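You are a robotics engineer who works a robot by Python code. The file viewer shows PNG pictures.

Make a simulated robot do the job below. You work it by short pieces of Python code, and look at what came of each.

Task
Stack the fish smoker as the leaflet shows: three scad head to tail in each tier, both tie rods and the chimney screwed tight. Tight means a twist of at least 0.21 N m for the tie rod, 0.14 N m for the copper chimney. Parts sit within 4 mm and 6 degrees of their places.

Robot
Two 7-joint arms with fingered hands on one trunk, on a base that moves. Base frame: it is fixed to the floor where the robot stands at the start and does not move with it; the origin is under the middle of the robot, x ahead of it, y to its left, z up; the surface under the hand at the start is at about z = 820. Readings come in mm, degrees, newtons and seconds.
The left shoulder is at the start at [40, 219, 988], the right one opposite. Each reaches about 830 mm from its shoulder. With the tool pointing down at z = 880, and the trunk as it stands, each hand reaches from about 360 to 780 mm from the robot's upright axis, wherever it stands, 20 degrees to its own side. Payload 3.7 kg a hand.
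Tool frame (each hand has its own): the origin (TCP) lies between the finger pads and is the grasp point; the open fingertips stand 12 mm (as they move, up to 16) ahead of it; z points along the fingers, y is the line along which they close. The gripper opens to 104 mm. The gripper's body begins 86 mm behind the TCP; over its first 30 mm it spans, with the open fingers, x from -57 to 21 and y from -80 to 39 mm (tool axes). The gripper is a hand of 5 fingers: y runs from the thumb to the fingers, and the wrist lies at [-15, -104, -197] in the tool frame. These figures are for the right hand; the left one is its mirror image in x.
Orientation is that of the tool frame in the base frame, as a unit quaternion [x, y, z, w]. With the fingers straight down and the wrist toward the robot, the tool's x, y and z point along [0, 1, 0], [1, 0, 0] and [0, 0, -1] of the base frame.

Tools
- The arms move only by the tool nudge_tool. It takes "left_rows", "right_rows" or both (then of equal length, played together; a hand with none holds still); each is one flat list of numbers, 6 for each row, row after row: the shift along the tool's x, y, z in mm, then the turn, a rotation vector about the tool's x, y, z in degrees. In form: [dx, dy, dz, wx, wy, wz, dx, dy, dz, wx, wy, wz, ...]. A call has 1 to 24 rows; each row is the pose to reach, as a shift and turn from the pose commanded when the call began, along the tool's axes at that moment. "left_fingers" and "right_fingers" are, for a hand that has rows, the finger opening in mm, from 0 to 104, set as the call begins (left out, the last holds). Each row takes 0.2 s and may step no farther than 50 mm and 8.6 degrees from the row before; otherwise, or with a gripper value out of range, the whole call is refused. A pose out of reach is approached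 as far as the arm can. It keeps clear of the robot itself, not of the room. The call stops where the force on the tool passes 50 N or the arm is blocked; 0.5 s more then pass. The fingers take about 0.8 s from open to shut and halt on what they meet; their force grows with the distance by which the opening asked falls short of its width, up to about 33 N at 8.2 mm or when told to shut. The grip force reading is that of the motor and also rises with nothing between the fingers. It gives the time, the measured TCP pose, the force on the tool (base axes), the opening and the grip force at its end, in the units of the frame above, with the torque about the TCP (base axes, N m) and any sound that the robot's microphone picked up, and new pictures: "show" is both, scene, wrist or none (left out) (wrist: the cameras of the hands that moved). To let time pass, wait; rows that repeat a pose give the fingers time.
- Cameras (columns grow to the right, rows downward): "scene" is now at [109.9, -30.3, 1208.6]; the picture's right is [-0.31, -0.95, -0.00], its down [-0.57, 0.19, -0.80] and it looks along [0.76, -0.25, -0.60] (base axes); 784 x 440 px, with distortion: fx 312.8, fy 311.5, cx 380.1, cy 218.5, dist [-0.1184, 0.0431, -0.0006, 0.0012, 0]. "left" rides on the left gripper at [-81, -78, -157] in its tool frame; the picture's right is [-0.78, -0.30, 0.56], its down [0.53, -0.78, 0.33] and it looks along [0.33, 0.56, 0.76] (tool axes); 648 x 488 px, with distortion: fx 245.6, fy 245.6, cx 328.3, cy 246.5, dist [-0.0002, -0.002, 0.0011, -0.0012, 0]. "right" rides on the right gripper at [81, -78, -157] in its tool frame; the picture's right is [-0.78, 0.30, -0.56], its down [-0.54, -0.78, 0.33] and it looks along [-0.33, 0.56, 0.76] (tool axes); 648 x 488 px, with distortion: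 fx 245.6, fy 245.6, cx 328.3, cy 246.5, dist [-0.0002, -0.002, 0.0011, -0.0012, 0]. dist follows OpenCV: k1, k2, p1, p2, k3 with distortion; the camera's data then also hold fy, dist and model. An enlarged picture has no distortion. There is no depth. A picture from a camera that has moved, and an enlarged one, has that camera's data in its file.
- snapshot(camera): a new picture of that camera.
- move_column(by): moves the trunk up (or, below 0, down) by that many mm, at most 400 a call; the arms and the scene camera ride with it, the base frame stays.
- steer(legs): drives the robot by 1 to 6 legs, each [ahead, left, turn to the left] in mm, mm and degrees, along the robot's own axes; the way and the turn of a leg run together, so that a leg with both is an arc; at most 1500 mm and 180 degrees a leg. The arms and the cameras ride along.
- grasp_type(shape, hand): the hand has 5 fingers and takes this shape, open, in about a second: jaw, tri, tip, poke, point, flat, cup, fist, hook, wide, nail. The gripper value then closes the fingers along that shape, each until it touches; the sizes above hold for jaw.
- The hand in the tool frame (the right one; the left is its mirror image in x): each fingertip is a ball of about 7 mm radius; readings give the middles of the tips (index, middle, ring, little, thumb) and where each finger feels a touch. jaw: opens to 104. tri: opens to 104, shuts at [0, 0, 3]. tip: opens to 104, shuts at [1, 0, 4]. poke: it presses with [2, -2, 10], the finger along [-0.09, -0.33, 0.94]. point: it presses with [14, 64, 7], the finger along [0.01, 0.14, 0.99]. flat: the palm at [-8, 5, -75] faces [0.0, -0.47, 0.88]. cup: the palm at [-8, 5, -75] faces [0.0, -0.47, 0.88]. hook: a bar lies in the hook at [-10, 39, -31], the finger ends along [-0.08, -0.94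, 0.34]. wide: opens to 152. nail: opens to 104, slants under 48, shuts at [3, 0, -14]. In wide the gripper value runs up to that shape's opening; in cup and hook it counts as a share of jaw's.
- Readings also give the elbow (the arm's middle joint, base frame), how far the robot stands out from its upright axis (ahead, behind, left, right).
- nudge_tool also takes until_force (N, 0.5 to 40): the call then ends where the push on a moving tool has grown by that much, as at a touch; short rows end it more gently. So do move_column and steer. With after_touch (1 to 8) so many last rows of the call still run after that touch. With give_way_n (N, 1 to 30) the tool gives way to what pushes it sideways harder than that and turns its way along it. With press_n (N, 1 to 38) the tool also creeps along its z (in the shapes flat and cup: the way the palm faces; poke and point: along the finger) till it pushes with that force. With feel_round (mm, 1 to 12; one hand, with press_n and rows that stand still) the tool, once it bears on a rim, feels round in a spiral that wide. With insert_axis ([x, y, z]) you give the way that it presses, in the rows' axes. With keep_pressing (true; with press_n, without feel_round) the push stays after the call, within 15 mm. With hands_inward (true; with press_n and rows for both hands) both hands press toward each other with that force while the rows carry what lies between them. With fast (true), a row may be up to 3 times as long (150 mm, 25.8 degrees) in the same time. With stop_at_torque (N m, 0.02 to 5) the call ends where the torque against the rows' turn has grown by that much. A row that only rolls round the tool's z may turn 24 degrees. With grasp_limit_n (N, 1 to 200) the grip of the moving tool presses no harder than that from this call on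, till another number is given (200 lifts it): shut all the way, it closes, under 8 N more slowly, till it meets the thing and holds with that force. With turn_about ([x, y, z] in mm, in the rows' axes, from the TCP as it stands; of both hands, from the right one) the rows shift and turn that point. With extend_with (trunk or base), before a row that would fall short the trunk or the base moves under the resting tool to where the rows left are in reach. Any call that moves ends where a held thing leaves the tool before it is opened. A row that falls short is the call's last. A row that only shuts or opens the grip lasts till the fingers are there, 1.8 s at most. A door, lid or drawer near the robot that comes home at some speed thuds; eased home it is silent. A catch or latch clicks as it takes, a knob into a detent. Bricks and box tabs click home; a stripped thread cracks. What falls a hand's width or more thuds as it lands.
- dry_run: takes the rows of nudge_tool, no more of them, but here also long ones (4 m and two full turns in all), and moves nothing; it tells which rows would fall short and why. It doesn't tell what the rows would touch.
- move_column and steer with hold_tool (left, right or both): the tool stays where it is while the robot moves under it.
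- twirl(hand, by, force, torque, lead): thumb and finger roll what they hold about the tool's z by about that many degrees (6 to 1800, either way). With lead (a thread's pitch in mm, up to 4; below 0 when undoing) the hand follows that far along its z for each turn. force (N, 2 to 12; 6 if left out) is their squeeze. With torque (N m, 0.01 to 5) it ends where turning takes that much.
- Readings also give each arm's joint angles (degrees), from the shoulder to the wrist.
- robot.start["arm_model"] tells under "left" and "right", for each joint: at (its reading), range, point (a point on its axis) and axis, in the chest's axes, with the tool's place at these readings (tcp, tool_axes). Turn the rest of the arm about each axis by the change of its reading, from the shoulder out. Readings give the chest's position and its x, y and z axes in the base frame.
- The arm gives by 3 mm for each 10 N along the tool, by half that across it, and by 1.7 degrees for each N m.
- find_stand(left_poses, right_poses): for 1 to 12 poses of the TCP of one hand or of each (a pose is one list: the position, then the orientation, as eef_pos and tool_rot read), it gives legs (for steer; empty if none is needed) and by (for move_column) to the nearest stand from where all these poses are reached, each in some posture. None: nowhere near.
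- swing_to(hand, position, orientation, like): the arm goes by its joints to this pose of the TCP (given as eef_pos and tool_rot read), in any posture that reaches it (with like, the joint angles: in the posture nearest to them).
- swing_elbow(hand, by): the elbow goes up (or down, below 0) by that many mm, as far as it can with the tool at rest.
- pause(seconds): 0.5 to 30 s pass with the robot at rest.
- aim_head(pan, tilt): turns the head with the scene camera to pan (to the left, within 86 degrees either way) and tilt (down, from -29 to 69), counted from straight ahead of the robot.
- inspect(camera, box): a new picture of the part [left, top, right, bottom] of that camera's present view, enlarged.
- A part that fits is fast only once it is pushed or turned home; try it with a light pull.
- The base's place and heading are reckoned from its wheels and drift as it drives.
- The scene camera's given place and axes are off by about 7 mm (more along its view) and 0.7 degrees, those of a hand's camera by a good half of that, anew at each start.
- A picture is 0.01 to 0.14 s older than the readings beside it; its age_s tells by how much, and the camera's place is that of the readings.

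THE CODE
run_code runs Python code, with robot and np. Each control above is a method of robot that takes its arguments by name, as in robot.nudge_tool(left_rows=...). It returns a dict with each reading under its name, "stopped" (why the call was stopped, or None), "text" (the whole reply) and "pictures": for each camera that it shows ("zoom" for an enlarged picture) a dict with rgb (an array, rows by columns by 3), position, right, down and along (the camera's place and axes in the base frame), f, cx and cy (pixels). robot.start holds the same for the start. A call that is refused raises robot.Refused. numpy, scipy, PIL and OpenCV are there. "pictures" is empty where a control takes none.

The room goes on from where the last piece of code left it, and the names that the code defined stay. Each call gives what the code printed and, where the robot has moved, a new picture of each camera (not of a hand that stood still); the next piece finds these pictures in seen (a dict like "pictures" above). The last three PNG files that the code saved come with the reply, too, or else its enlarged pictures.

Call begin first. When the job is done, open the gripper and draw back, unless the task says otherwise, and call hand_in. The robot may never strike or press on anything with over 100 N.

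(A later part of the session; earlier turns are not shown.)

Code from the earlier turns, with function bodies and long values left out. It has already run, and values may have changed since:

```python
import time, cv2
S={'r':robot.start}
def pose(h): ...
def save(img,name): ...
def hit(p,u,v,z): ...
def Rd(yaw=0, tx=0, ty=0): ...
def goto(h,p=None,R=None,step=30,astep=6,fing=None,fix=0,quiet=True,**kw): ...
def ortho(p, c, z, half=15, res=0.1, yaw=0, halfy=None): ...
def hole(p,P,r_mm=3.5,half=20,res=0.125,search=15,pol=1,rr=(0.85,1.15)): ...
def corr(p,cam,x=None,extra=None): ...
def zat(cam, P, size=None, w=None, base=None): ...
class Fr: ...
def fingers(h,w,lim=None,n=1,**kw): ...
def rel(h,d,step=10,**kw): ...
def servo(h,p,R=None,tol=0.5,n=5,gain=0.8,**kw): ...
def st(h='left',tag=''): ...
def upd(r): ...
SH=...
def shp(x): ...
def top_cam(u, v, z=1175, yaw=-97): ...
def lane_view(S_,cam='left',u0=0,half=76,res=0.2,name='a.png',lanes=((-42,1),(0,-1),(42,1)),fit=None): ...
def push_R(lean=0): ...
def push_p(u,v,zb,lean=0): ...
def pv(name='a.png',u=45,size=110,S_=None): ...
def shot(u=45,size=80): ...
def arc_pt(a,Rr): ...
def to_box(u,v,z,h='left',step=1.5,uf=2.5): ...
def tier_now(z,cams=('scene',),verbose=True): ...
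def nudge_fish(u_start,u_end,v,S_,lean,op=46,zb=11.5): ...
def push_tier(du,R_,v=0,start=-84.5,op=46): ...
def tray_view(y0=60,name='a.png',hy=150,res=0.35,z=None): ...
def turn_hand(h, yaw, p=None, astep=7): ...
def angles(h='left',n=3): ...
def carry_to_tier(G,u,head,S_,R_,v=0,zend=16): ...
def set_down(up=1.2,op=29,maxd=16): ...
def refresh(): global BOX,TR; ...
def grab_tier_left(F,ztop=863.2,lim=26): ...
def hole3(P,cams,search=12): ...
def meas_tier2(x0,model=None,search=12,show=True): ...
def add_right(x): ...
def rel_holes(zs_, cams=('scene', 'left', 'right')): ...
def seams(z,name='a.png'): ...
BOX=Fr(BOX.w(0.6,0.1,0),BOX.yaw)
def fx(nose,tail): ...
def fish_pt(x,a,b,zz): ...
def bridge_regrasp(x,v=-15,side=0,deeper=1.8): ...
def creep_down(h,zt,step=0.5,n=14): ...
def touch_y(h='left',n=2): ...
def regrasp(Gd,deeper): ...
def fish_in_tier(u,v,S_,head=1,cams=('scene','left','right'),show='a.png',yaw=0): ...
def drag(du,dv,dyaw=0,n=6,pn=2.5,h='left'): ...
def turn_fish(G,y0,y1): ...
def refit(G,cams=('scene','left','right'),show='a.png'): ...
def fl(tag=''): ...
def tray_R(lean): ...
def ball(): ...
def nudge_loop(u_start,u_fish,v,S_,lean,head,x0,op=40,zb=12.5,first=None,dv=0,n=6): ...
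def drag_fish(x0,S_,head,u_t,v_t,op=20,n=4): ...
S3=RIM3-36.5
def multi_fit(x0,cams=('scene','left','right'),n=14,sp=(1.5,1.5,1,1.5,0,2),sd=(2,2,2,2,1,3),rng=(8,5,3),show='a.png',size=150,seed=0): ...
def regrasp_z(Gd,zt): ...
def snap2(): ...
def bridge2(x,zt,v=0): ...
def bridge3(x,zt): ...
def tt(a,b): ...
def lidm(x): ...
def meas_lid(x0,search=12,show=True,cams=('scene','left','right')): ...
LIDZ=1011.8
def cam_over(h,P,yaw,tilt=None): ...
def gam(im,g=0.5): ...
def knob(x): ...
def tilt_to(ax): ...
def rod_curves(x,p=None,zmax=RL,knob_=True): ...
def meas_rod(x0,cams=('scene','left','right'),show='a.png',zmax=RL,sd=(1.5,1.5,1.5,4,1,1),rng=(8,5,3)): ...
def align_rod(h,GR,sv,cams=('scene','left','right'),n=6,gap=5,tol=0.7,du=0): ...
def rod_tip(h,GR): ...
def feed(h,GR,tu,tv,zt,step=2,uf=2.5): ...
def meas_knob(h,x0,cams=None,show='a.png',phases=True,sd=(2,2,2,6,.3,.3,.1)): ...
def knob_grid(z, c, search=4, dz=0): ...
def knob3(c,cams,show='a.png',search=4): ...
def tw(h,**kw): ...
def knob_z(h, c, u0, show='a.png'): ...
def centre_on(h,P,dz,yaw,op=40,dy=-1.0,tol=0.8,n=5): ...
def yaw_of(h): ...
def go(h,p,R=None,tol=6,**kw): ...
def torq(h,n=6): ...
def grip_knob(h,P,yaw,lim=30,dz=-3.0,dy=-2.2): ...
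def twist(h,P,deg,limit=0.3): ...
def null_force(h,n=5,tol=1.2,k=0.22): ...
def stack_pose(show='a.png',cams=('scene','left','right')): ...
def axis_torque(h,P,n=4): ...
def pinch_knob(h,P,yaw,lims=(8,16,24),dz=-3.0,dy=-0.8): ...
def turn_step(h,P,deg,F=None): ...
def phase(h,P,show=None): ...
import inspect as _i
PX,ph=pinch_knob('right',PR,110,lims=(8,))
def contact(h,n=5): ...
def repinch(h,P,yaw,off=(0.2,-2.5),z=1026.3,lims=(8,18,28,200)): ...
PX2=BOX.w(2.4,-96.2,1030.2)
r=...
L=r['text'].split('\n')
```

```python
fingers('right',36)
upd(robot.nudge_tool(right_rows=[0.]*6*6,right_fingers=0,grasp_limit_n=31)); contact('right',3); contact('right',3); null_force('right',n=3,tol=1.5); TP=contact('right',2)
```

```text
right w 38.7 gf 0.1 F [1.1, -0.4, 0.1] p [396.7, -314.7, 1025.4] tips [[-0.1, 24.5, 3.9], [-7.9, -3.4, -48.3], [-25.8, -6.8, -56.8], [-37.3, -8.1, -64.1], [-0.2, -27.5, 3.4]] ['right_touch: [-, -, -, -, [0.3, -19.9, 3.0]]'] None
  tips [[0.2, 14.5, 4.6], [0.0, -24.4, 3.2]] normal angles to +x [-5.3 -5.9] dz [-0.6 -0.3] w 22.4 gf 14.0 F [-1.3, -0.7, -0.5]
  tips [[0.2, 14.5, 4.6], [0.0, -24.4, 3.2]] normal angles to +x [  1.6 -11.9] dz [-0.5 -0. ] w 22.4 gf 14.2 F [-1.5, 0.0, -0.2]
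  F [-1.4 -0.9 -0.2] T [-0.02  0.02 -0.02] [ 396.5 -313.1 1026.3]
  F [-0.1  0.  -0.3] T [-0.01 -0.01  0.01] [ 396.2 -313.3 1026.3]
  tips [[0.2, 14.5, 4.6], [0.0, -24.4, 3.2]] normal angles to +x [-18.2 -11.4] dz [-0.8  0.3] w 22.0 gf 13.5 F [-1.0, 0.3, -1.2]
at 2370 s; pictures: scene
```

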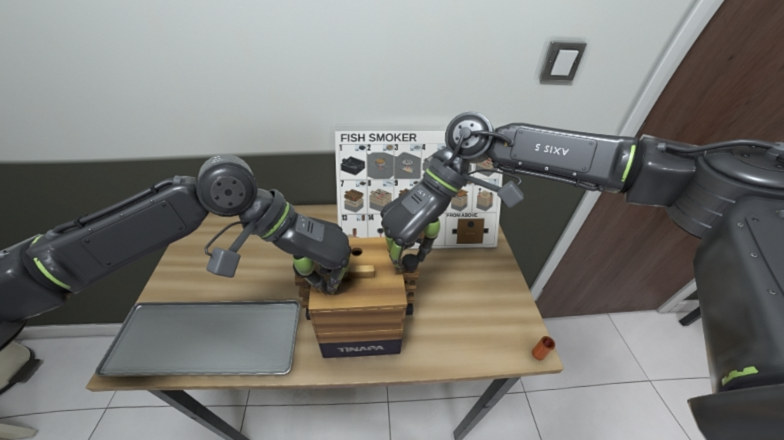

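```python
fingers('right',50,lim=200)
rel('right',[0,0,20],step=5,until_force=4)
upd(robot.grasp_type(shape='tip',hand='right')); st('right'); st('left')
fingers('right',44)
p,R=pose('right')
X,ph,s=knob_grid(zat('right',PX2,55),PX2,4); print(BOX.l(X),ph,s)
go('right',PX2-R.apply([0.2,-2.0,0])+[0,0,4],Rd(111),step=3,until_force=3)
TP=repinch('right',PX2,111,off=(0.2,-1.0),z=1026.8,lims=(8,16,24))
```

```text
right w 50.3 gf 0.0 F [-0.3, 0.0, 0.0] p [396.2, -313.1, 1026.5] tips [[0.1, 32.4, 3.7], [-7.5, -4.1, -47.4], [-25.2, -6.7, -55.1], [-37.1, -7.7, -63.1], [1.1, -33.7, 2.9]] [] None
right at [ 394.8 -315.4 1048.4] err [-1.4 -2.3  1.9] ang 0.11 q [98.2, 43.9, -99.3, 94.4, -50.3, 69.7, 111.7] F [0.4, 0.4, 0.0]
 t=2373.8 p [394.7, -315.6, 1048.2] w 94.0 gf 0.1 F [0.2, 0.4, 0.5] tips [[-0.3, 54.5, 3.3], [-7.5, -4.1, -47.4], [-0.6, -59.4, 0.3]] touch None 
 t=2373.8 p [370.8, -177.7, 1019.8] w 0.1 gf 14.6 F [-1.2, 0.3, 13.4] tips [[-2.2, 1.9, 4.1], [8.5, -2.5, -59.2], [0.8, -5.8, 2.5]] touch None 
right w 43.8 gf 0.1 F [-0.2, -0.3, -0.3] p [394.7, -315.5, 1048.2] tips [[0.2, 27.0, 4.0], [-7.5, -4.1, -47.4], [-25.1, -7.5, -55.9], [-36.7, -8.1, -62.6], [0.1, -30.0, 2.6]] [] None
[   1.84  -96.39 1030.2 ] 21.0 0.76034707
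right at [ 400.2 -312.7 1031.8] err [ 2.8   1.84 -2.4 ] ang 0.60 q [96.7, 43.3, -99.7, 93.8, -51.4, 68.6, 110.3] F [0.3, 0.1, 0.3]
right servo n=3 err [0.24 0.18 0.3 ] ang 0.29
knob in tool [ 0.48 -1.09 -3.1 ]
  tips [[0.0, 17.3, 2.8], [1.0, -23.6, 3.8]] normal angles to +x [12.8 -5.4] dz [ 0.3 -0.8] w 26.9 gf 8.3 F [0.4, 0.1, 0.4]
  F [ 0.9 -0.6 -0.1] T [ 0.03 -0.01 -0.  ] [ 397.8 -315.2 1027.2]
  tips [[-0.3, 17.2, 3.9], [0.4, -22.1, 2.8]] normal angles to +x [17.9 -4.9] dz [0.1 0.4] w 23.4 gf 10.9 F [0.9, -1.0, -0.2]
  F [ 2.1 -0.8  0.5] T [ 0.02  0.   -0.01] [ 397.9 -315.2 1027.2]
  F [ 1.8 -0.9  0.5] T [ 0.03 -0.01 -0.03] [ 398.  -315.3 1027.3]
  F [-0.9  0.3  0.3] T [0.01 0.01 0.02] [ 398.4 -315.6 1027.3]
  tips [[0.6, 16.9, 3.7], [-0.2, -20.9, 4.0]] normal angles to +x [-15.9 -10.6] dz [ 0.2 -0.7] w 20.3 gf 24.1 F [-2.9, -0.6, -0.8]
at 2397 s; pictures: scene, 4055_zoom.png
```

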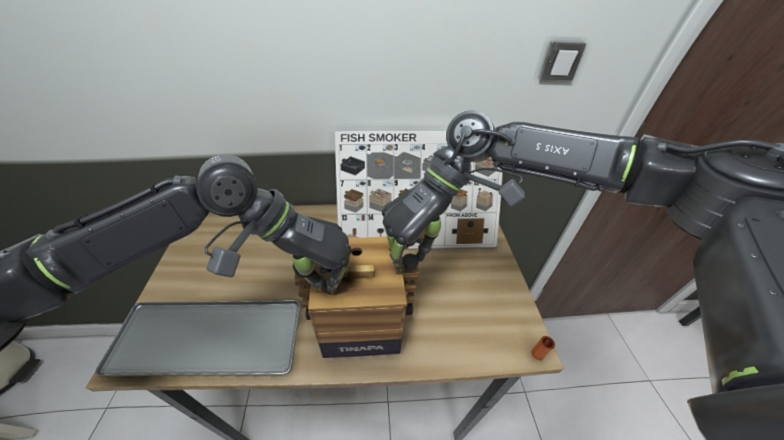

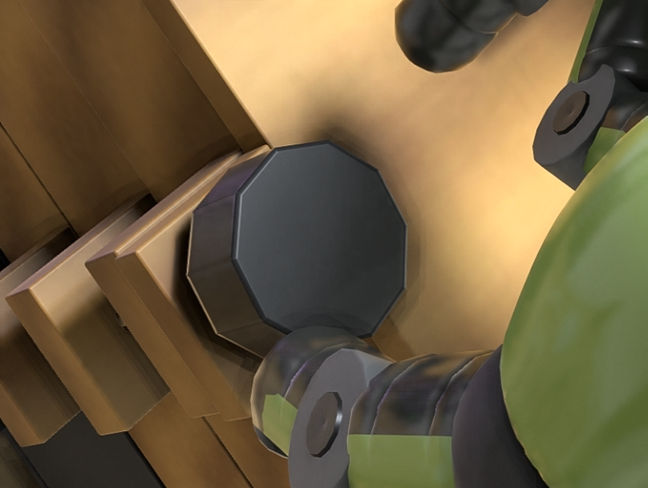

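```python
upd(robot.nudge_tool(right_rows=[0.]*6*4,right_fingers=0,grasp_limit_n=31)); contact('right',3); null_force('right',n=3,tol=1.5)
p,R=pose('right'); PA=p+R.apply([0.2,-1.8,0]); PA[2]=1030.2
ph=phase('right',PX2)
F=None
for k in range(4):
    Ta,F=turn_step('right',PA,3,F); tp=S['r']['right_fingertips']
    if Ta>0.26 or np.linalg.norm(F)>4.5 or abs(tp[0][0]+tp[4][0])>4: break
contact('right',3); ph=phase('right',PX2,show='a.png')
```

```text
tips [[0.3, 16.9, 4.5], [-0.2, -20.9, 4.0]] normal angles to +x [-2.8  3.7] dz [-0.4 -0.9] w 19.5 gf 30.9 F [-2.8, -1.6, -0.2]
  F [-3.2 -1.9  0.3] T [0.02 0.05 0.14] [ 397.6 -316.8 1026.5]
  F [-2.2 -2.   0. ] T [-0.    0.02  0.14] [ 397.5 -316.8 1026.6]
  F [-1.6 -1.8  0.1] T [0.01 0.04 0.12] [ 397.5 -316.8 1026.6]
   knob [   2.89  -95.06 1030.2 ] phase 19.5 0.75
yaw 108.3 T 0.164 (raw 0.158) F [-2.9 -0.7  0.4] gf 31.4 tips [[0.3, 16.9], [-1.7, -20.5]] 
yaw 105.5 T 0.213 (raw 0.213) F [-0.2  0.1  0.2] gf 30.6 tips [[-0.4, 16.6], [-0.5, -21.5]] 
yaw 102.7 T 0.223 (raw 0.225) F [ 0.7  0.2 -0. ] gf 31.4 tips [[-0.4, 16.6], [-0.9, -19.2]] 
yaw 99.8 T 0.279 (raw 0.283) F [ 1.   0.8 -0. ] gf 30.6 tips [[-0.3, 17.3], [-0.9, -19.2]] 
  tips [[-0.3, 17.3, 3.6], [-0.2, -19.6, 2.8]] normal angles to +x [9.3 6.3] dz [0.2 0.3] w 18.5 gf 31.7 F [1.2, 0.9, -1.1]
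   knob [   1.94  -95.93 1030.2 ] phase 12.0 0.73
at 2412 s; pictures: scene, right, a.png
```

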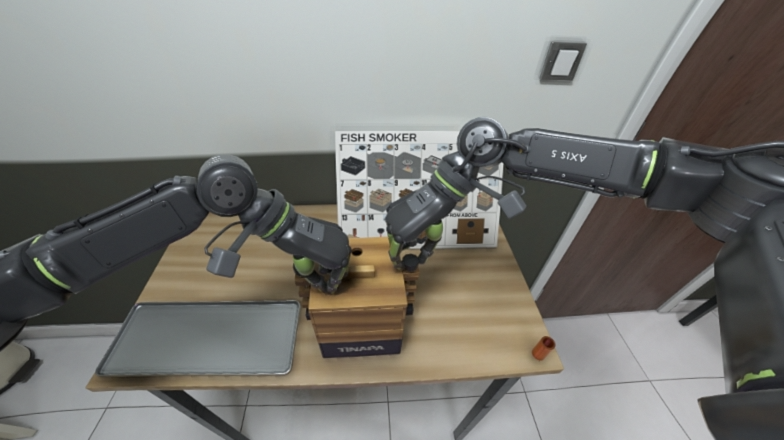

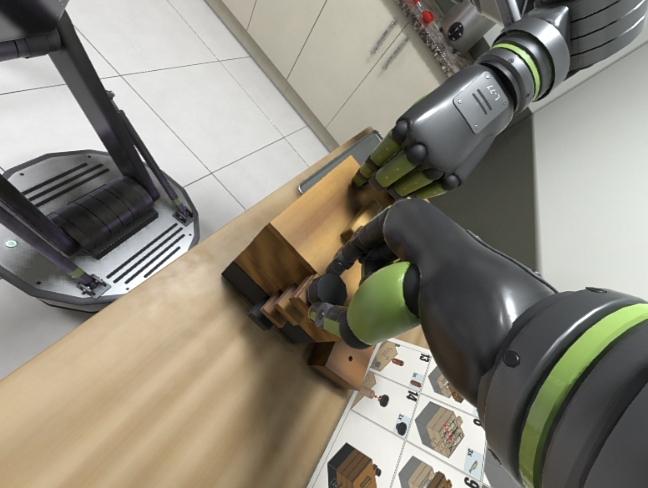

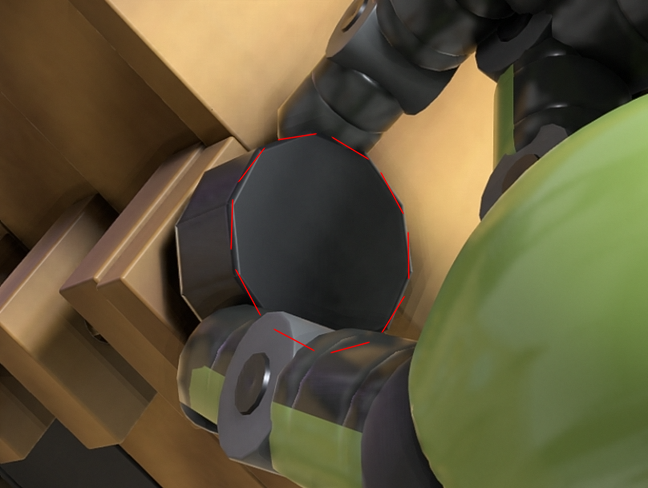

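```python
Ts=[]
for k in range(8):
    Ta,F=turn_step('right',PA,3,F); tp=S['r']['right_fingertips']; Ts.append(Ta)
    if k%2: ph=phase('right',PX2)
    if (len(Ts)>2 and np.mean(Ts[-3:])>0.29) or Ta>0.33 or np.linalg.norm(F)>4.5 or abs(tp[0][0]+tp[4][0])>4: break
contact('right',3); ph=phase('right',PX2,show='a.png')
```

```text
Traceback (most recent call last):
  File "code258", line 3, in <module>
    Ta,F=turn_step('right',PA,3,F); tp=S['r']['right_fingertips']; Ts.append(Ta)
         ~~~~~~~~~^^^^^^^^^^^^^^^^
  File "code239", line 18, in turn_step
    upd(robot.nudge_tool(**{h+'_rows':rows},turn_about=[float(x) for x in a],stop_at_torque=0.2))
    ~~~^^^^^^^^^^^^^^^^^^^^^^^^^^^^^^^^^^^^^^^^^^^^^^^^^^^^^^^^^^^^^^^^^^^^^^^^^^^^^^^^^^^^^^^^^^
  File "code74", line 5, in upd
    if r.get('stopped') and 'left the tool' in r['stopped']: raise Slip(r['stopped'])
                                                             ^^^^^^^^^^^^^^^^^^^^^^^^
Slip: stopped in row 2 (right hand): the held thing left the tool; the commanded pose is now the measured one
at 2413 s; pictures: scene, right, left
```

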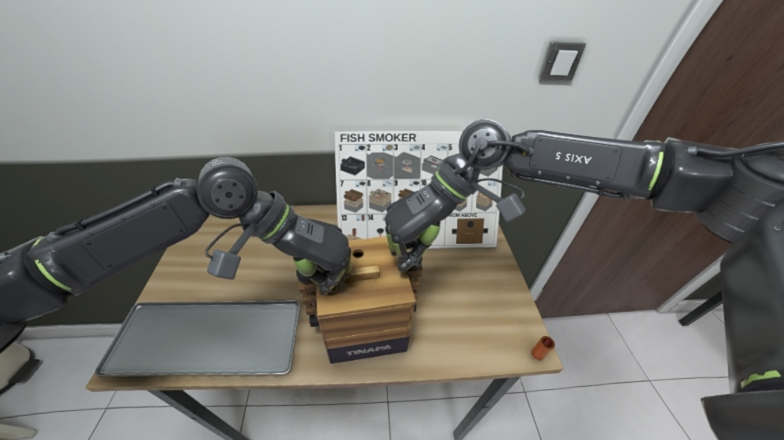

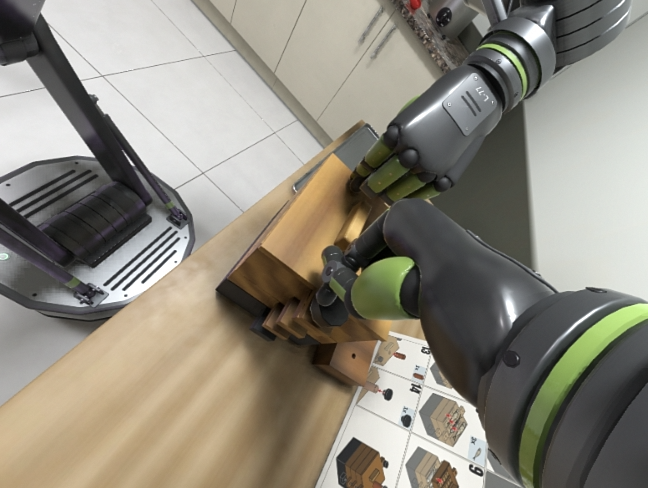

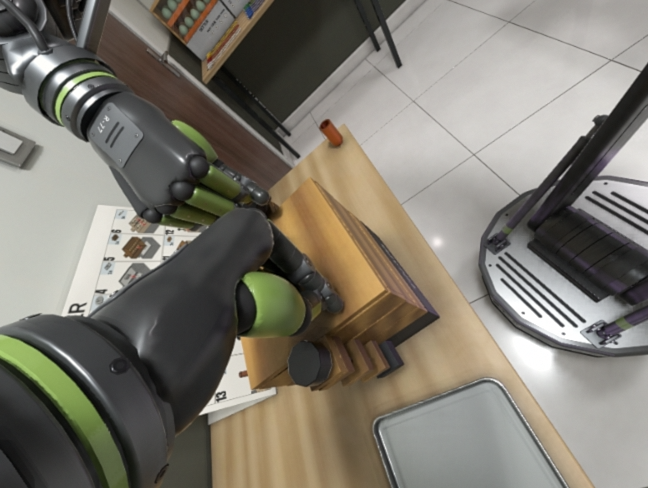

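```python
r=upd(robot.pause(seconds=0.5)); st('right'); st('left')
p,R=pose('right'); print('F tool',R.inv().apply(r['right_mean force']))
z1=zat('scene',PX2,70); z2=zat('right',PX2,70); z3=zat('scene',BOX.w(0,0,950),200)
ims=[cv2.resize(z['rgb'],None,fx=400/z['rgb'].shape[0],fy=400/z['rgb'].shape[0],interpolation=cv2.INTER_AREA) for z in (z1,z2,z3)]
save(np.hstack(ims),'a.png')
```

```text
t=2414.2 p [391.4, -316.3, 1034.5] w 0.0 gf 15.8 F [-3.38, -5.45, 18.08] tips [[3.7, -9.9, -2.1], [-8.8, -4.3, -47.7], [14.9, 1.7, -0.1]] touch [[5.3, -8.1, -0.1], None, None] 
 t=2414.2 p [368.5, -177.0, 1018.4] w 0.1 gf 15.2 F [0.28, 3.35, 13.54] tips [[-3.4, -6.8, 0.0], [9.6, -3.7, -48.8], [3.9, 6.2, -1.4]] touch [None, None, [1.1, 0.7, 0.6]] 
F tool [  4.09  -5.1  -18.04]
at 2414 s; pictures: scene, right, a.png
```

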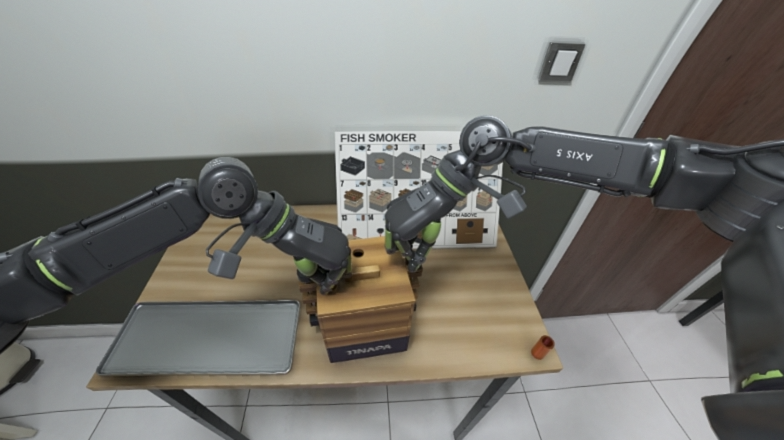

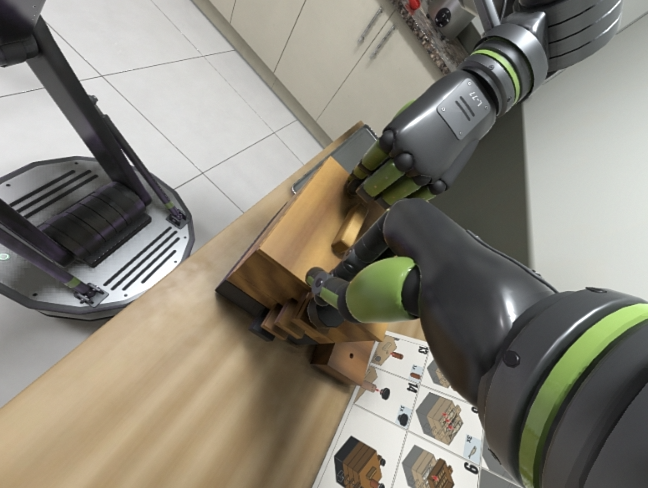

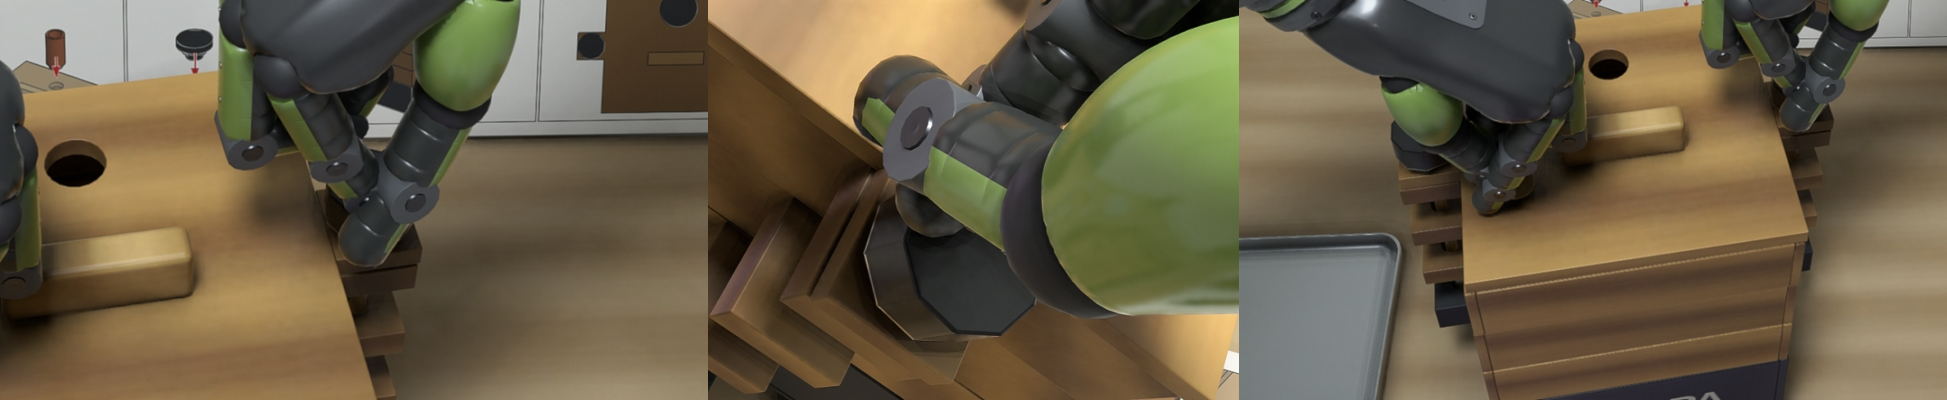

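```python
rel('right',[-0.5,-1,30],step=3); st('right'); st('left')
fingers('right',44,lim=200)
rel('left',[0,0,30],step=3); st('left')
fingers('left',44,lim=200)
go('right',BOX.w(-10,-170,1120),Rd(110)); go('left',BOX.w(-10,170,1130),Rd(-97)); upd(robot.pause(seconds=0.5))
z=zat('scene',BOX.w(0,0,950),220); save(z['rgb'],'a.png')
```

```text
right at [ 392.6 -315.4 1054.8] err [ 1.7  1.9 -9.7] ang 0.43 q [100.7, 48.4, -100.7, 101.3, -54.6, 61.4, 127.2] F [-0.4, -0.3, -0.1]
 t=2417.8 p [392.6, -315.4, 1054.8] w 0.0 gf 30.7 F [-0.4, -0.3, -0.1] tips [[4.8, -11.1, -2.1], [-8.4, -2.7, -58.0], [15.7, 10.2, -4.4]] touch None 
 t=2417.8 p [368.6, -176.9, 1018.4] w 0.1 gf 14.7 F [-2.1, 2.6, 14.3] tips [[-3.4, -6.8, 0.0], [9.1, -4.5, -48.6], [3.9, 6.2, -1.4]] touch [None, None, [0.7, 1.6, 0.9]] 
right w 43.8 gf 0.1 F [0.3, -1.1, -0.8] p [392.5, -315.3, 1054.7] tips [[-0.8, 28.9, 4.3], [-9.1, -3.7, -46.8], [-25.5, -7.2, -54.4], [-36.3, -9.8, -61.6], [-0.6, -29.7, 3.6]] [] None
left at [ 368.9 -175.3 1040.5] err [ 0.3  1.6 -7.9] ang 0.36 q [78.4, 33.4, -74.0, 104.2, 100.5, -69.3, -30.1] F [-0.5, 0.9, -0.2]
 t=2422.8 p [368.9, -175.3, 1040.5] w 0.1 gf 15.5 F [-0.5, 0.9, -0.2] tips [[-3.4, -6.8, 0.0], [9.1, -4.5, -48.6], [3.9, 6.2, -1.4]] touch None 
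left w 42.9 gf 0.2 F [-0.4, -0.4, -1.1] p [369.0, -175.2, 1040.5] tips [[0.4, 28.7, 3.8], [9.1, -3.3, -47.4], [24.3, -7.0, -55.1], [36.1, -7.9, -60.9], [-1.4, -31.1, 3.1]] [] None
right at [ 377.6 -386.5 1122.4] err [0.87 1.76 2.4 ] ang 0.30 q [105.4, 54.9, -94.9, 96.7, -46.4, 82.3, 111.7] F [-0.4, -0.1, -0.2]
left at [ 419.   -48.  1127.5] err [ 1.34  2.73 -2.5 ] ang 0.49 q [85.4, 44.6, -65.5, 91.9, 115.3, -85.9, -46.5] F [0.0, -0.5, -0.1]
at 2429 s; pictures: scene, right, left, a.png
```

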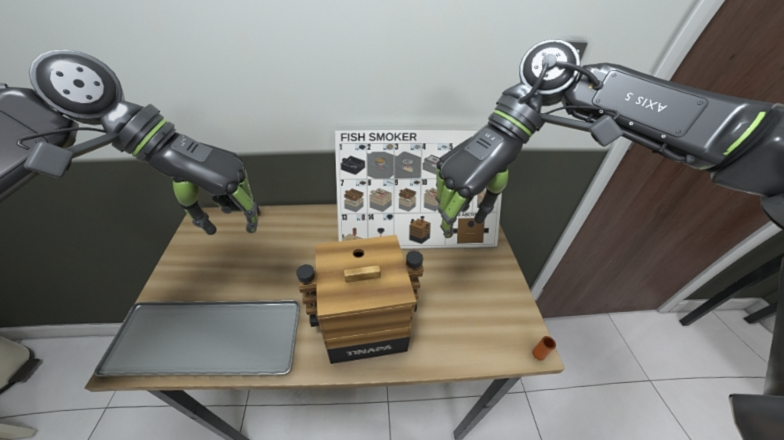

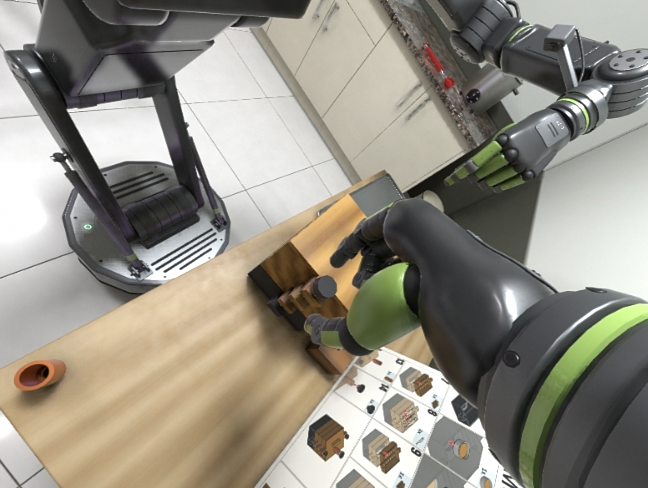

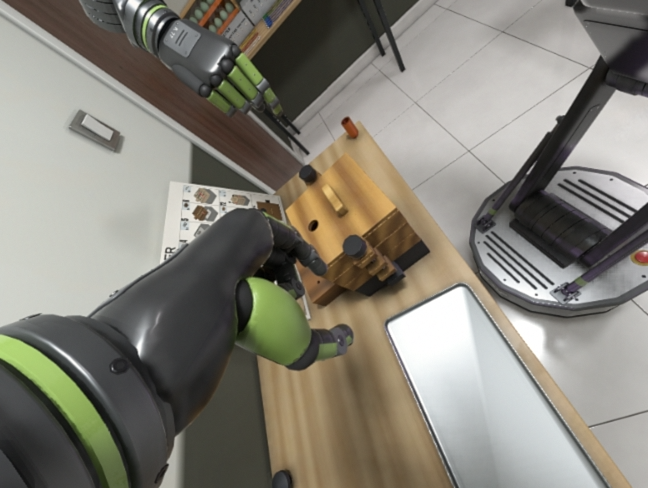

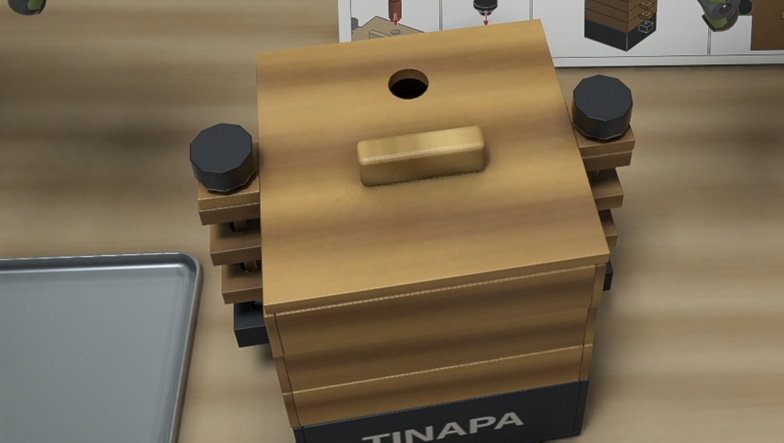

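```python
z=zat('scene',BOX.w(0,0,1030),220)
s=robot.snapshot(camera='scene')['pictures']['scene']
gl=hit(s,306,271,1030.2); gr=hit(s,414.5,258,1030.2); print(BOX.l(gl),BOX.l(gr))
XL,ph2,o2=knob3(gl,('scene','left'),show='a.png',search=6)
XR,ph,o=knob3(gr,('scene','left','right'),show='b.png',search=6)
d=BOX.l(XL)-BOX.l(XR); print('centre',(BOX.l(XL)+BOX.l(XR))/2,'rot',np.degrees(np.arctan2(-d[0],d[1])),np.linalg.norm(d))
z1=zat('left',BOX.w(0,60,930),220); z2=zat('right',BOX.w(0,-60,930),220); save(np.hstack([z1['rgb'],z2['rgb']]),'c.png')
```

```text
[  -3.89   80.63 1030.2 ] [  16.67 -104.05 1030.2 ]
   scene [  -9.15   75.64 1030.2 ] ph 1.5 s 0.23
   left [  -9.66   79.81 1030.2 ] ph 7.5 s 0.27
knob [  -7.56   76.77 1026.7 ] [1. 1.]
   scene [  14.1  -103.88 1030.2 ] ph 15.0 s 0.38
   left [  10.85 -104.43 1030.2 ] ph 24.0 s 0.32
   right [  10.92 -105.02 1030.2 ] ph 28.5 s 0.30
knob [  11.52 -104.25 1030.72] [1.8 0.8 1.1]
centre [   1.98  -13.74 1028.71] rot 6.01512435261475 182.06229259794875
at 2429 s; pictures: a.png, b.png, c.png
```

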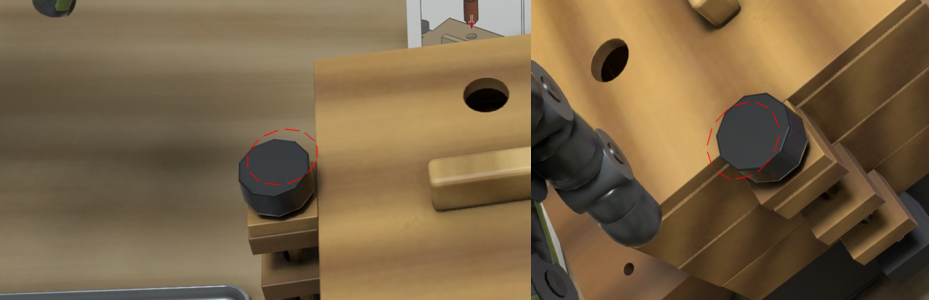

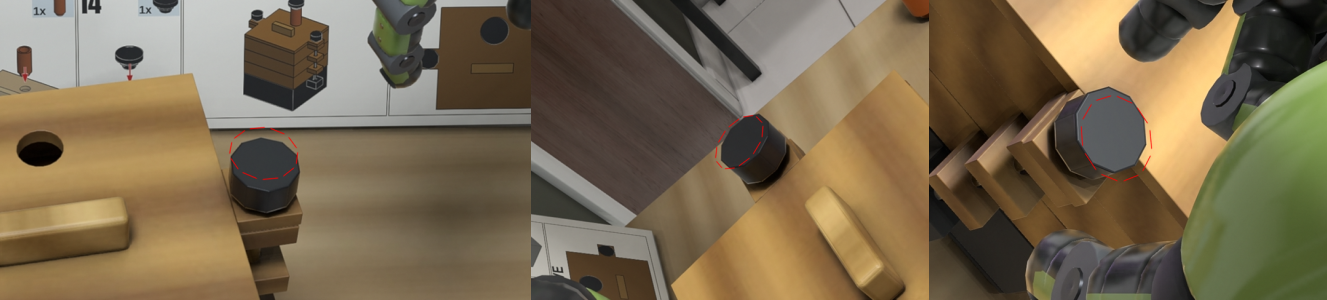

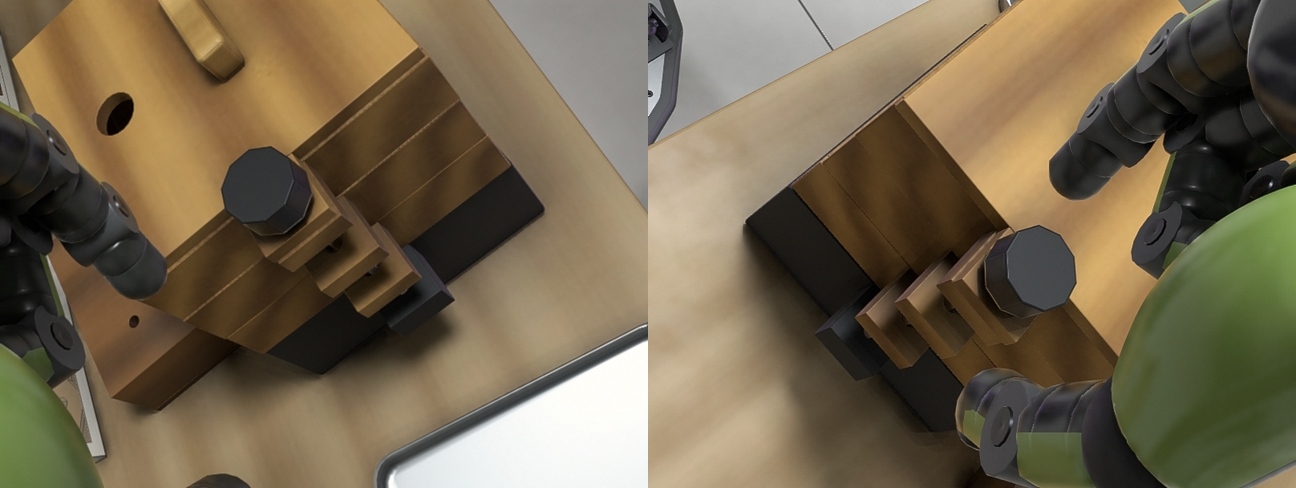

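```python
XL,ph2,o2=knob3(BOX.w(-15,78,1030.2),('scene','left'),show='a.png',search=6)
XR,ph,o=knob3(BOX.w(8,-103,1030.2),('scene','left','right'),show='b.png',search=6)
def report(XL,XR):
    d=BOX.l(XL)-BOX.l(XR); c=(BOX.l(XL)+BOX.l(XR))/2; print('centre',c,'shift',c[:2]-[-1.25,-0.45],'rot %.2f'%np.degrees(np.arctan2(-d[0],d[1])),'dist %.1f'%np.linalg.norm(d))
report(XL,XR); report(o2['scene'],o['scene'])
```

```text
scene [ -14.59   78.53 1030.2 ] ph 1.5 s 0.93
   left [ -14.19   79.03 1030.2 ] ph 1.5 s 0.93
knob [ -14.05   78.67 1029.6 ] [0. 0.]
   scene [   7.95 -103.59 1030.2 ] ph 27.0 s 0.96
   left [   8.1  -102.36 1030.2 ] ph 27.0 s 0.91
   right [   7.51 -105.   1030.2 ] ph 28.5 s 0.94
knob [   8.33 -103.88 1029.12] [0.4 0.2 0.6]
centre [  -2.86  -12.61 1029.36] shift [ -1.61 -12.16] rot 6.99 dist 183.9
centre [  -3.32  -12.53 1030.2 ] shift [ -2.07 -12.08] rot 7.05 dist 183.5
at 2429 s; pictures: a.png, b.png
```

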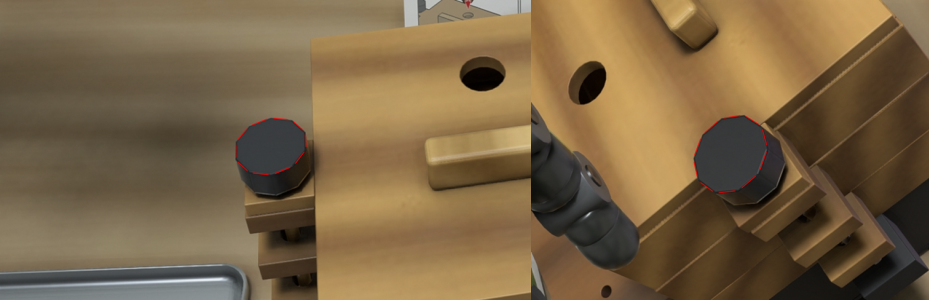

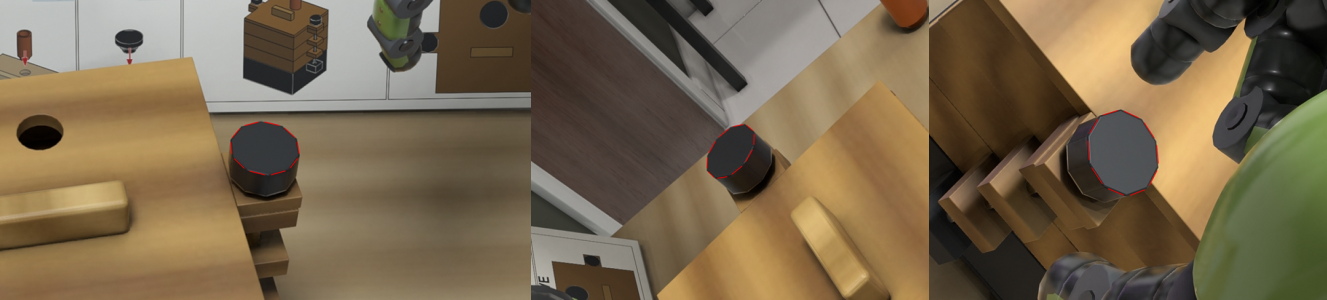

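```python
def stack_fr(XL,XR):
    d=XL-XR; yaw=np.degrees(np.arctan2(d[1],d[0]))-90; c=(XL+XR)/2
    return Fr(c[:2],yaw)
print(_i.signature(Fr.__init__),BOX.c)
ST=stack_fr((o2['scene']+o2['left'])/2,(o['scene']+o['left']+o['right'])/3); print(ST)
go('left',BOX.w(-30,240,1130),Rd(-97))
HC=ST.w(41,0,LIDZ)
cam_over('right',[HC[0],HC[1],1225],83)
z=zat('right',HC,45); save(np.hstack([z['rgb'],gam(z['rgb'],0.45)]),'a.png'); st('right')
```

```text
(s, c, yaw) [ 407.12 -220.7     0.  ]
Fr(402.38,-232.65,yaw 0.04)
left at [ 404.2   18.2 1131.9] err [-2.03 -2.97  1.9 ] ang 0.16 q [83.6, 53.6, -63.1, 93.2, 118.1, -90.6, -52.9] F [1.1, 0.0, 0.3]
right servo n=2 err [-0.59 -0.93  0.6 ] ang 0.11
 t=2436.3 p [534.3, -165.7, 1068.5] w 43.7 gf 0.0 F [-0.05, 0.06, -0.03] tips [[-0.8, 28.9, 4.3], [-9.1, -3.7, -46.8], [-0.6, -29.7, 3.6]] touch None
at 2436 s; pictures: scene, right, left, a.png
```

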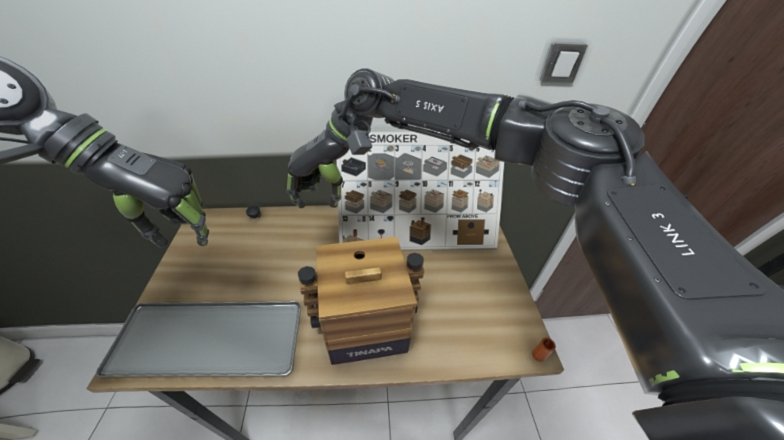

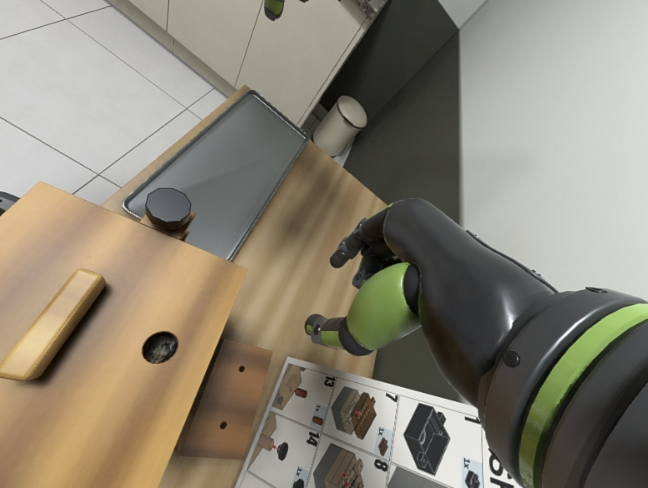

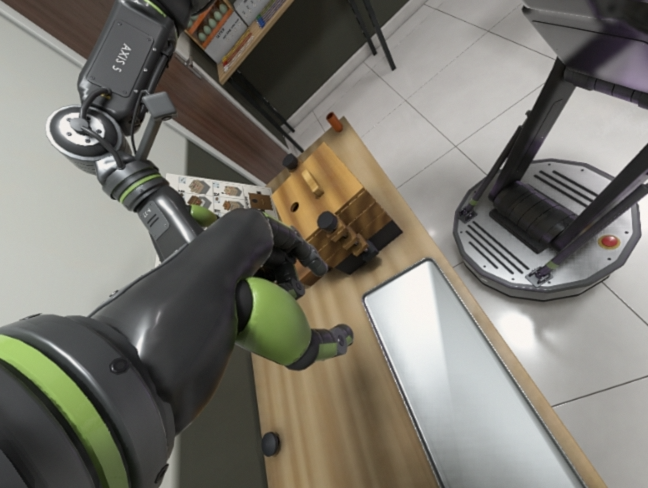

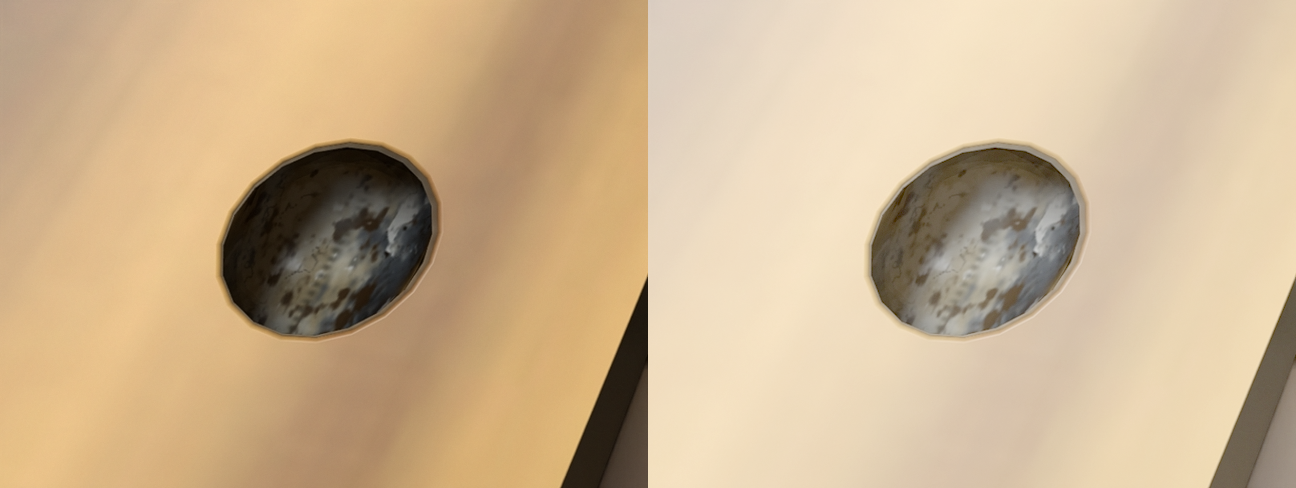

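```python
import json,glob,re
zH=z
fs=sorted(glob.glob('pics/*.json'),key=lambda f:int(re.findall(r'\d+',f)[0]))
from PIL import Image
def loadp(f):
    p=json.load(open(f)); 
    for k in ('position','right','down','along'): p[k]=np.array(p[k])
    p['rgb']=np.array(Image.open(f.replace('.json','.png')).convert('RGB')); return p
Pf=BOX.w(40,0,981); cand=[]
for f in fs:
    n=int(re.findall(r'\d+',f)[0])
    if n<2000 or n>3300 or 'zoom' not in f: continue
    p=json.load(open(f)); d=Pf-np.array(p['position']); X=np.array([d@p['right'],d@p['down'],d@p['along']])
    if X[2]<=0: continue
    u=p['f']*X[0]/X[2]+p['cx']; v=p['f']*X[1]/X[2]+p['cy']
    if 20<u<630 and 20<v<430: cand.append((n,round(p['f']/X[2],1),round(np.degrees(np.arccos(-d[2]/np.linalg.norm(d)))),np.round(p['position']).tolist()))
print(len(cand)); 
for c in cand[-120:]: print(c)
```

```text
170
(2302, np.float64(3.4), 48, [311.0, -506.0, 1264.0])
(2305, np.float64(3.5), 46, [63.0, -204.0, 1359.0])
(2307, np.float64(3.4), 39, [365.0, -126.0, 1140.0])
(2309, np.float64(3.4), 48, [311.0, -506.0, 1264.0])
(2312, np.float64(3.5), 46, [63.0, -204.0, 1359.0])
(2314, np.float64(3.5), 39, [367.0, -127.0, 1140.0])
(2316, np.float64(3.4), 48, [311.0, -506.0, 1264.0])
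(2319, np.float64(3.5), 46, [63.0, -204.0, 1359.0])
(2321, np.float64(3.5), 39, [367.0, -127.0, 1140.0])
(2323, np.float64(3.4), 48, [311.0, -506.0, 1264.0])
(2329, np.float64(3.5), 45, [63.0, -204.0, 1359.0])
(2331, np.float64(3.3), 13, [411.0, -176.0, 1241.0])
(2333, np.float64(3.4), 48, [311.0, -506.0, 1264.0])
(2335, np.float64(2.8), 13, [411.0, -176.0, 1241.0])
(2414, np.float64(3.3), 46, [62.0, -204.0, 1357.0])
(2416, np.float64(2.7), 43, [296.0, -278.0, 1154.0])
(2418, np.float64(3.0), 48, [310.0, -508.0, 1263.0])
(2437, np.float64(2.8), 14, [408.0, -176.0, 1243.0])
(2676, np.float64(3.4), 46, [63.0, -204.0, 1358.0])
(2678, np.float64(2.9), 42, [320.0, -309.0, 1151.0])
(2680, np.float64(3.1), 48, [311.0, -507.0, 1263.0])
(2695, np.float64(2.8), 13, [409.0, -176.0, 1244.0])
(2699, np.float64(3.5), 45, [63.0, -204.0, 1362.0])
(2701, np.float64(3.0), 13, [409.0, -176.0, 1244.0])
(2703, np.float64(3.2), 48, [311.0, -507.0, 1263.0])
(2714, np.float64(3.5), 45, [62.0, -204.0, 1360.0])
(2716, np.float64(3.2), 40, [334.0, -143.0, 1148.0])
(2718, np.float64(3.2), 48, [311.0, -507.0, 1263.0])
(2722, np.float64(3.5), 45, [62.0, -204.0, 1360.0])
(2724, np.float64(3.2), 39, [334.0, -147.0, 1148.0])
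(2726, np.float64(3.2), 48, [311.0, -507.0, 1263.0])
(2730, np.float64(3.5), 45, [63.0, -204.0, 1360.0])
(2732, np.float64(3.2), 33, [334.0, -148.0, 1191.0])
(2734, np.float64(3.2), 48, [311.0, -507.0, 1263.0])
(2738, np.float64(2.8), 14, [407.0, -173.0, 1244.0])
(2751, np.float64(3.5), 46, [63.0, -204.0, 1356.0])
(2753, np.float64(3.1), 42, [321.0, -299.0, 1145.0])
(2755, np.float64(3.2), 48, [311.0, -507.0, 1263.0])
(2758, np.float64(3.5), 46, [62.0, -204.0, 1356.0])
(2760, np.float64(3.1), 42, [321.0, -301.0, 1144.0])
(2762, np.float64(3.2), 48, [311.0, -507.0, 1263.0])
(2771, np.float64(2.8), 14, [407.0, -176.0, 1243.0])
(2773, np.float64(3.5), 45, [63.0, -204.0, 1361.0])
(2775, np.float64(3.2), 14, [407.0, -176.0, 1243.0])
(2777, np.float64(3.4), 48, [311.0, -507.0, 1263.0])
(2779, np.float64(3.5), 45, [63.0, -204.0, 1361.0])
(2781, np.float64(3.0), 14, [407.0, -176.0, 1243.0])
(2783, np.float64(3.2), 48, [311.0, -507.0, 1263.0])
(2787, np.float64(2.7), 14, [407.0, -176.0, 1243.0])
(2789, np.float64(3.1), 48, [311.0, -507.0, 1263.0])
(2792, np.float64(3.5), 45, [63.0, -204.0, 1361.0])
(2794, np.float64(3.6), 48, [311.0, -507.0, 1263.0])
(2875, np.float64(3.4), 44, [67.0, -206.0, 1370.0])
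(2878, np.float64(3.4), 44, [67.0, -206.0, 1370.0])
(2888, np.float64(3.4), 44, [68.0, -206.0, 1370.0])
(2890, np.float64(3.7), 47, [333.0, -501.0, 1259.0])
(2894, np.float64(2.1), 44, [68.0, -206.0, 1370.0])
(2898, np.float64(2.6), 47, [333.0, -501.0, 1259.0])
(2905, np.float64(3.4), 44, [68.0, -206.0, 1370.0])
(2909, np.float64(3.7), 47, [333.0, -501.0, 1259.0])
(2911, np.float64(2.1), 44, [68.0, -206.0, 1370.0])
(2913, np.float64(1.9), 34, [307.0, -289.0, 1210.0])
(2915, np.float64(2.1), 47, [333.0, -501.0, 1259.0])
(2922, np.float64(3.4), 44, [67.0, -206.0, 1370.0])
(2926, np.float64(3.7), 47, [333.0, -501.0, 1259.0])
(2928, np.float64(2.2), 44, [67.0, -206.0, 1370.0])
(2930, np.float64(2.0), 34, [312.0, -293.0, 1201.0])
(2932, np.float64(2.2), 47, [333.0, -501.0, 1259.0])
(2941, np.float64(3.4), 44, [67.0, -206.0, 1370.0])
(2943, np.float64(3.7), 47, [333.0, -501.0, 1259.0])
(2945, np.float64(2.2), 44, [67.0, -206.0, 1370.0])
(2947, np.float64(2.2), 47, [333.0, -501.0, 1259.0])
(2950, np.float64(3.4), 44, [67.0, -206.0, 1370.0])
(2952, np.float64(3.7), 47, [333.0, -501.0, 1259.0])
(2961, np.float64(3.4), 44, [67.0, -206.0, 1370.0])
(2963, np.float64(3.7), 47, [332.0, -501.0, 1259.0])
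(2965, np.float64(2.2), 44, [67.0, -206.0, 1370.0])
(2967, np.float64(2.2), 47, [332.0, -501.0, 1259.0])
(2970, np.float64(3.4), 44, [67.0, -206.0, 1370.0])
(2972, np.float64(3.7), 47, [332.0, -501.0, 1259.0])
(2981, np.float64(3.4), 44, [67.0, -206.0, 1370.0])
(2983, np.float64(3.7), 47, [332.0, -501.0, 1259.0])
(2985, np.float64(2.2), 44, [67.0, -206.0, 1370.0])
(2987, np.float64(2.2), 47, [332.0, -501.0, 1259.0])
(2990, np.float64(3.4), 44, [67.0, -206.0, 1370.0])
(2992, np.float64(3.7), 47, [332.0, -501.0, 1259.0])
(2996, np.float64(3.6), 47, [332.0, -501.0, 1259.0])
(3002, np.float64(3.4), 44, [67.0, -206.0, 1370.0])
(3004, np.float64(3.7), 47, [332.0, -501.0, 1259.0])
(3028, np.float64(3.9), 42, [414.0, 20.0, 1257.0])
(3051, np.float64(3.4), 49, [286.0, -515.0, 1265.0])
(3082, np.float64(1.8), 27, [308.0, -98.0, 1355.0])
(3094, np.float64(1.8), 39, [74.0, -194.0, 1439.0])
(3096, np.float64(2.0), 24, [315.0, -137.0, 1331.0])
(3101, np.float64(1.9), 39, [74.0, -194.0, 1439.0])
(3103, np.float64(2.0), 24, [315.0, -137.0, 1331.0])
(3115, np.float64(1.8), 39, [74.0, -194.0, 1439.0])
(3117, np.float64(2.0), 25, [312.0, -136.0, 1330.0])
(3129, np.float64(1.9), 39, [74.0, -194.0, 1439.0])
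(3131, np.float64(2.0), 25, [314.0, -135.0, 1327.0])
(3215, np.float64(1.8), 39, [72.0, -215.0, 1443.0])
(3219, np.float64(1.7), 31, [298.0, -391.0, 1347.0])
(3222, np.float64(3.2), 39, [72.0, -215.0, 1443.0])
(3226, np.float64(3.5), 31, [298.0, -391.0, 1347.0])
(3230, np.float64(1.9), 39, [72.0, -214.0, 1443.0])
(3234, np.float64(1.8), 31, [299.0, -372.0, 1331.0])
(3236, np.float64(3.2), 39, [72.0, -214.0, 1443.0])
(3244, np.float64(1.9), 39, [72.0, -214.0, 1443.0])
(3248, np.float64(1.9), 31, [298.0, -372.0, 1326.0])
(3250, np.float64(3.2), 39, [72.0, -214.0, 1443.0])
(3258, np.float64(1.9), 39, [72.0, -214.0, 1443.0])
(3262, np.float64(1.9), 31, [296.0, -370.0, 1324.0])
(3264, np.float64(3.2), 39, [72.0, -214.0, 1443.0])
(3272, np.float64(1.9), 39, [72.0, -214.0, 1443.0])
(3276, np.float64(1.9), 31, [298.0, -372.0, 1325.0])
(3278, np.float64(3.2), 39, [72.0, -214.0, 1443.0])
(3286, np.float64(1.9), 39, [72.0, -214.0, 1443.0])
(3290, np.float64(1.9), 31, [297.0, -372.0, 1325.0])
(3292, np.float64(3.2), 39, [72.0, -214.0, 1443.0])
(3298, np.float64(3.2), 39, [72.0, -214.0, 1443.0])
at 2436 s; pictures: none, as the robot has not moved
```

```python
old=corr(loadp('pics/2787_zoom.json'),'left'); old2=corr(loadp('pics/2781_zoom.json'),'left')
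save(np.hstack([old['rgb'],old2['rgb']]),'a.png')
print(SH['top'],S3)
zf=S3+15
Xh,rh,s,v,uv=hole(zH,HC,10.4,half=20,search=5,rr=(.9,1.1)); print('hole',ST.l(Xh),rh,s)
im1,b1=ortho(old,BOX.w(40,0,0),zf,25,0.1,BOX.yaw); im2,b2=ortho(zH,ST.w(41,0,0),zf,25,0.1,ST.yaw)
save(np.hstack([im1,gam(im2,0.55)]),'b.png')
```

```text
[ 3.72  7.44 10.23 12.09 13.95 14.88 15.35 14.88 13.95 11.62  8.37  5.58  4.65] 966.5
hole [  41.66    0.97 1011.8 ] 10.369658996366175 0.9722914695739746
at 2436 s; pictures: a.png, b.png
```

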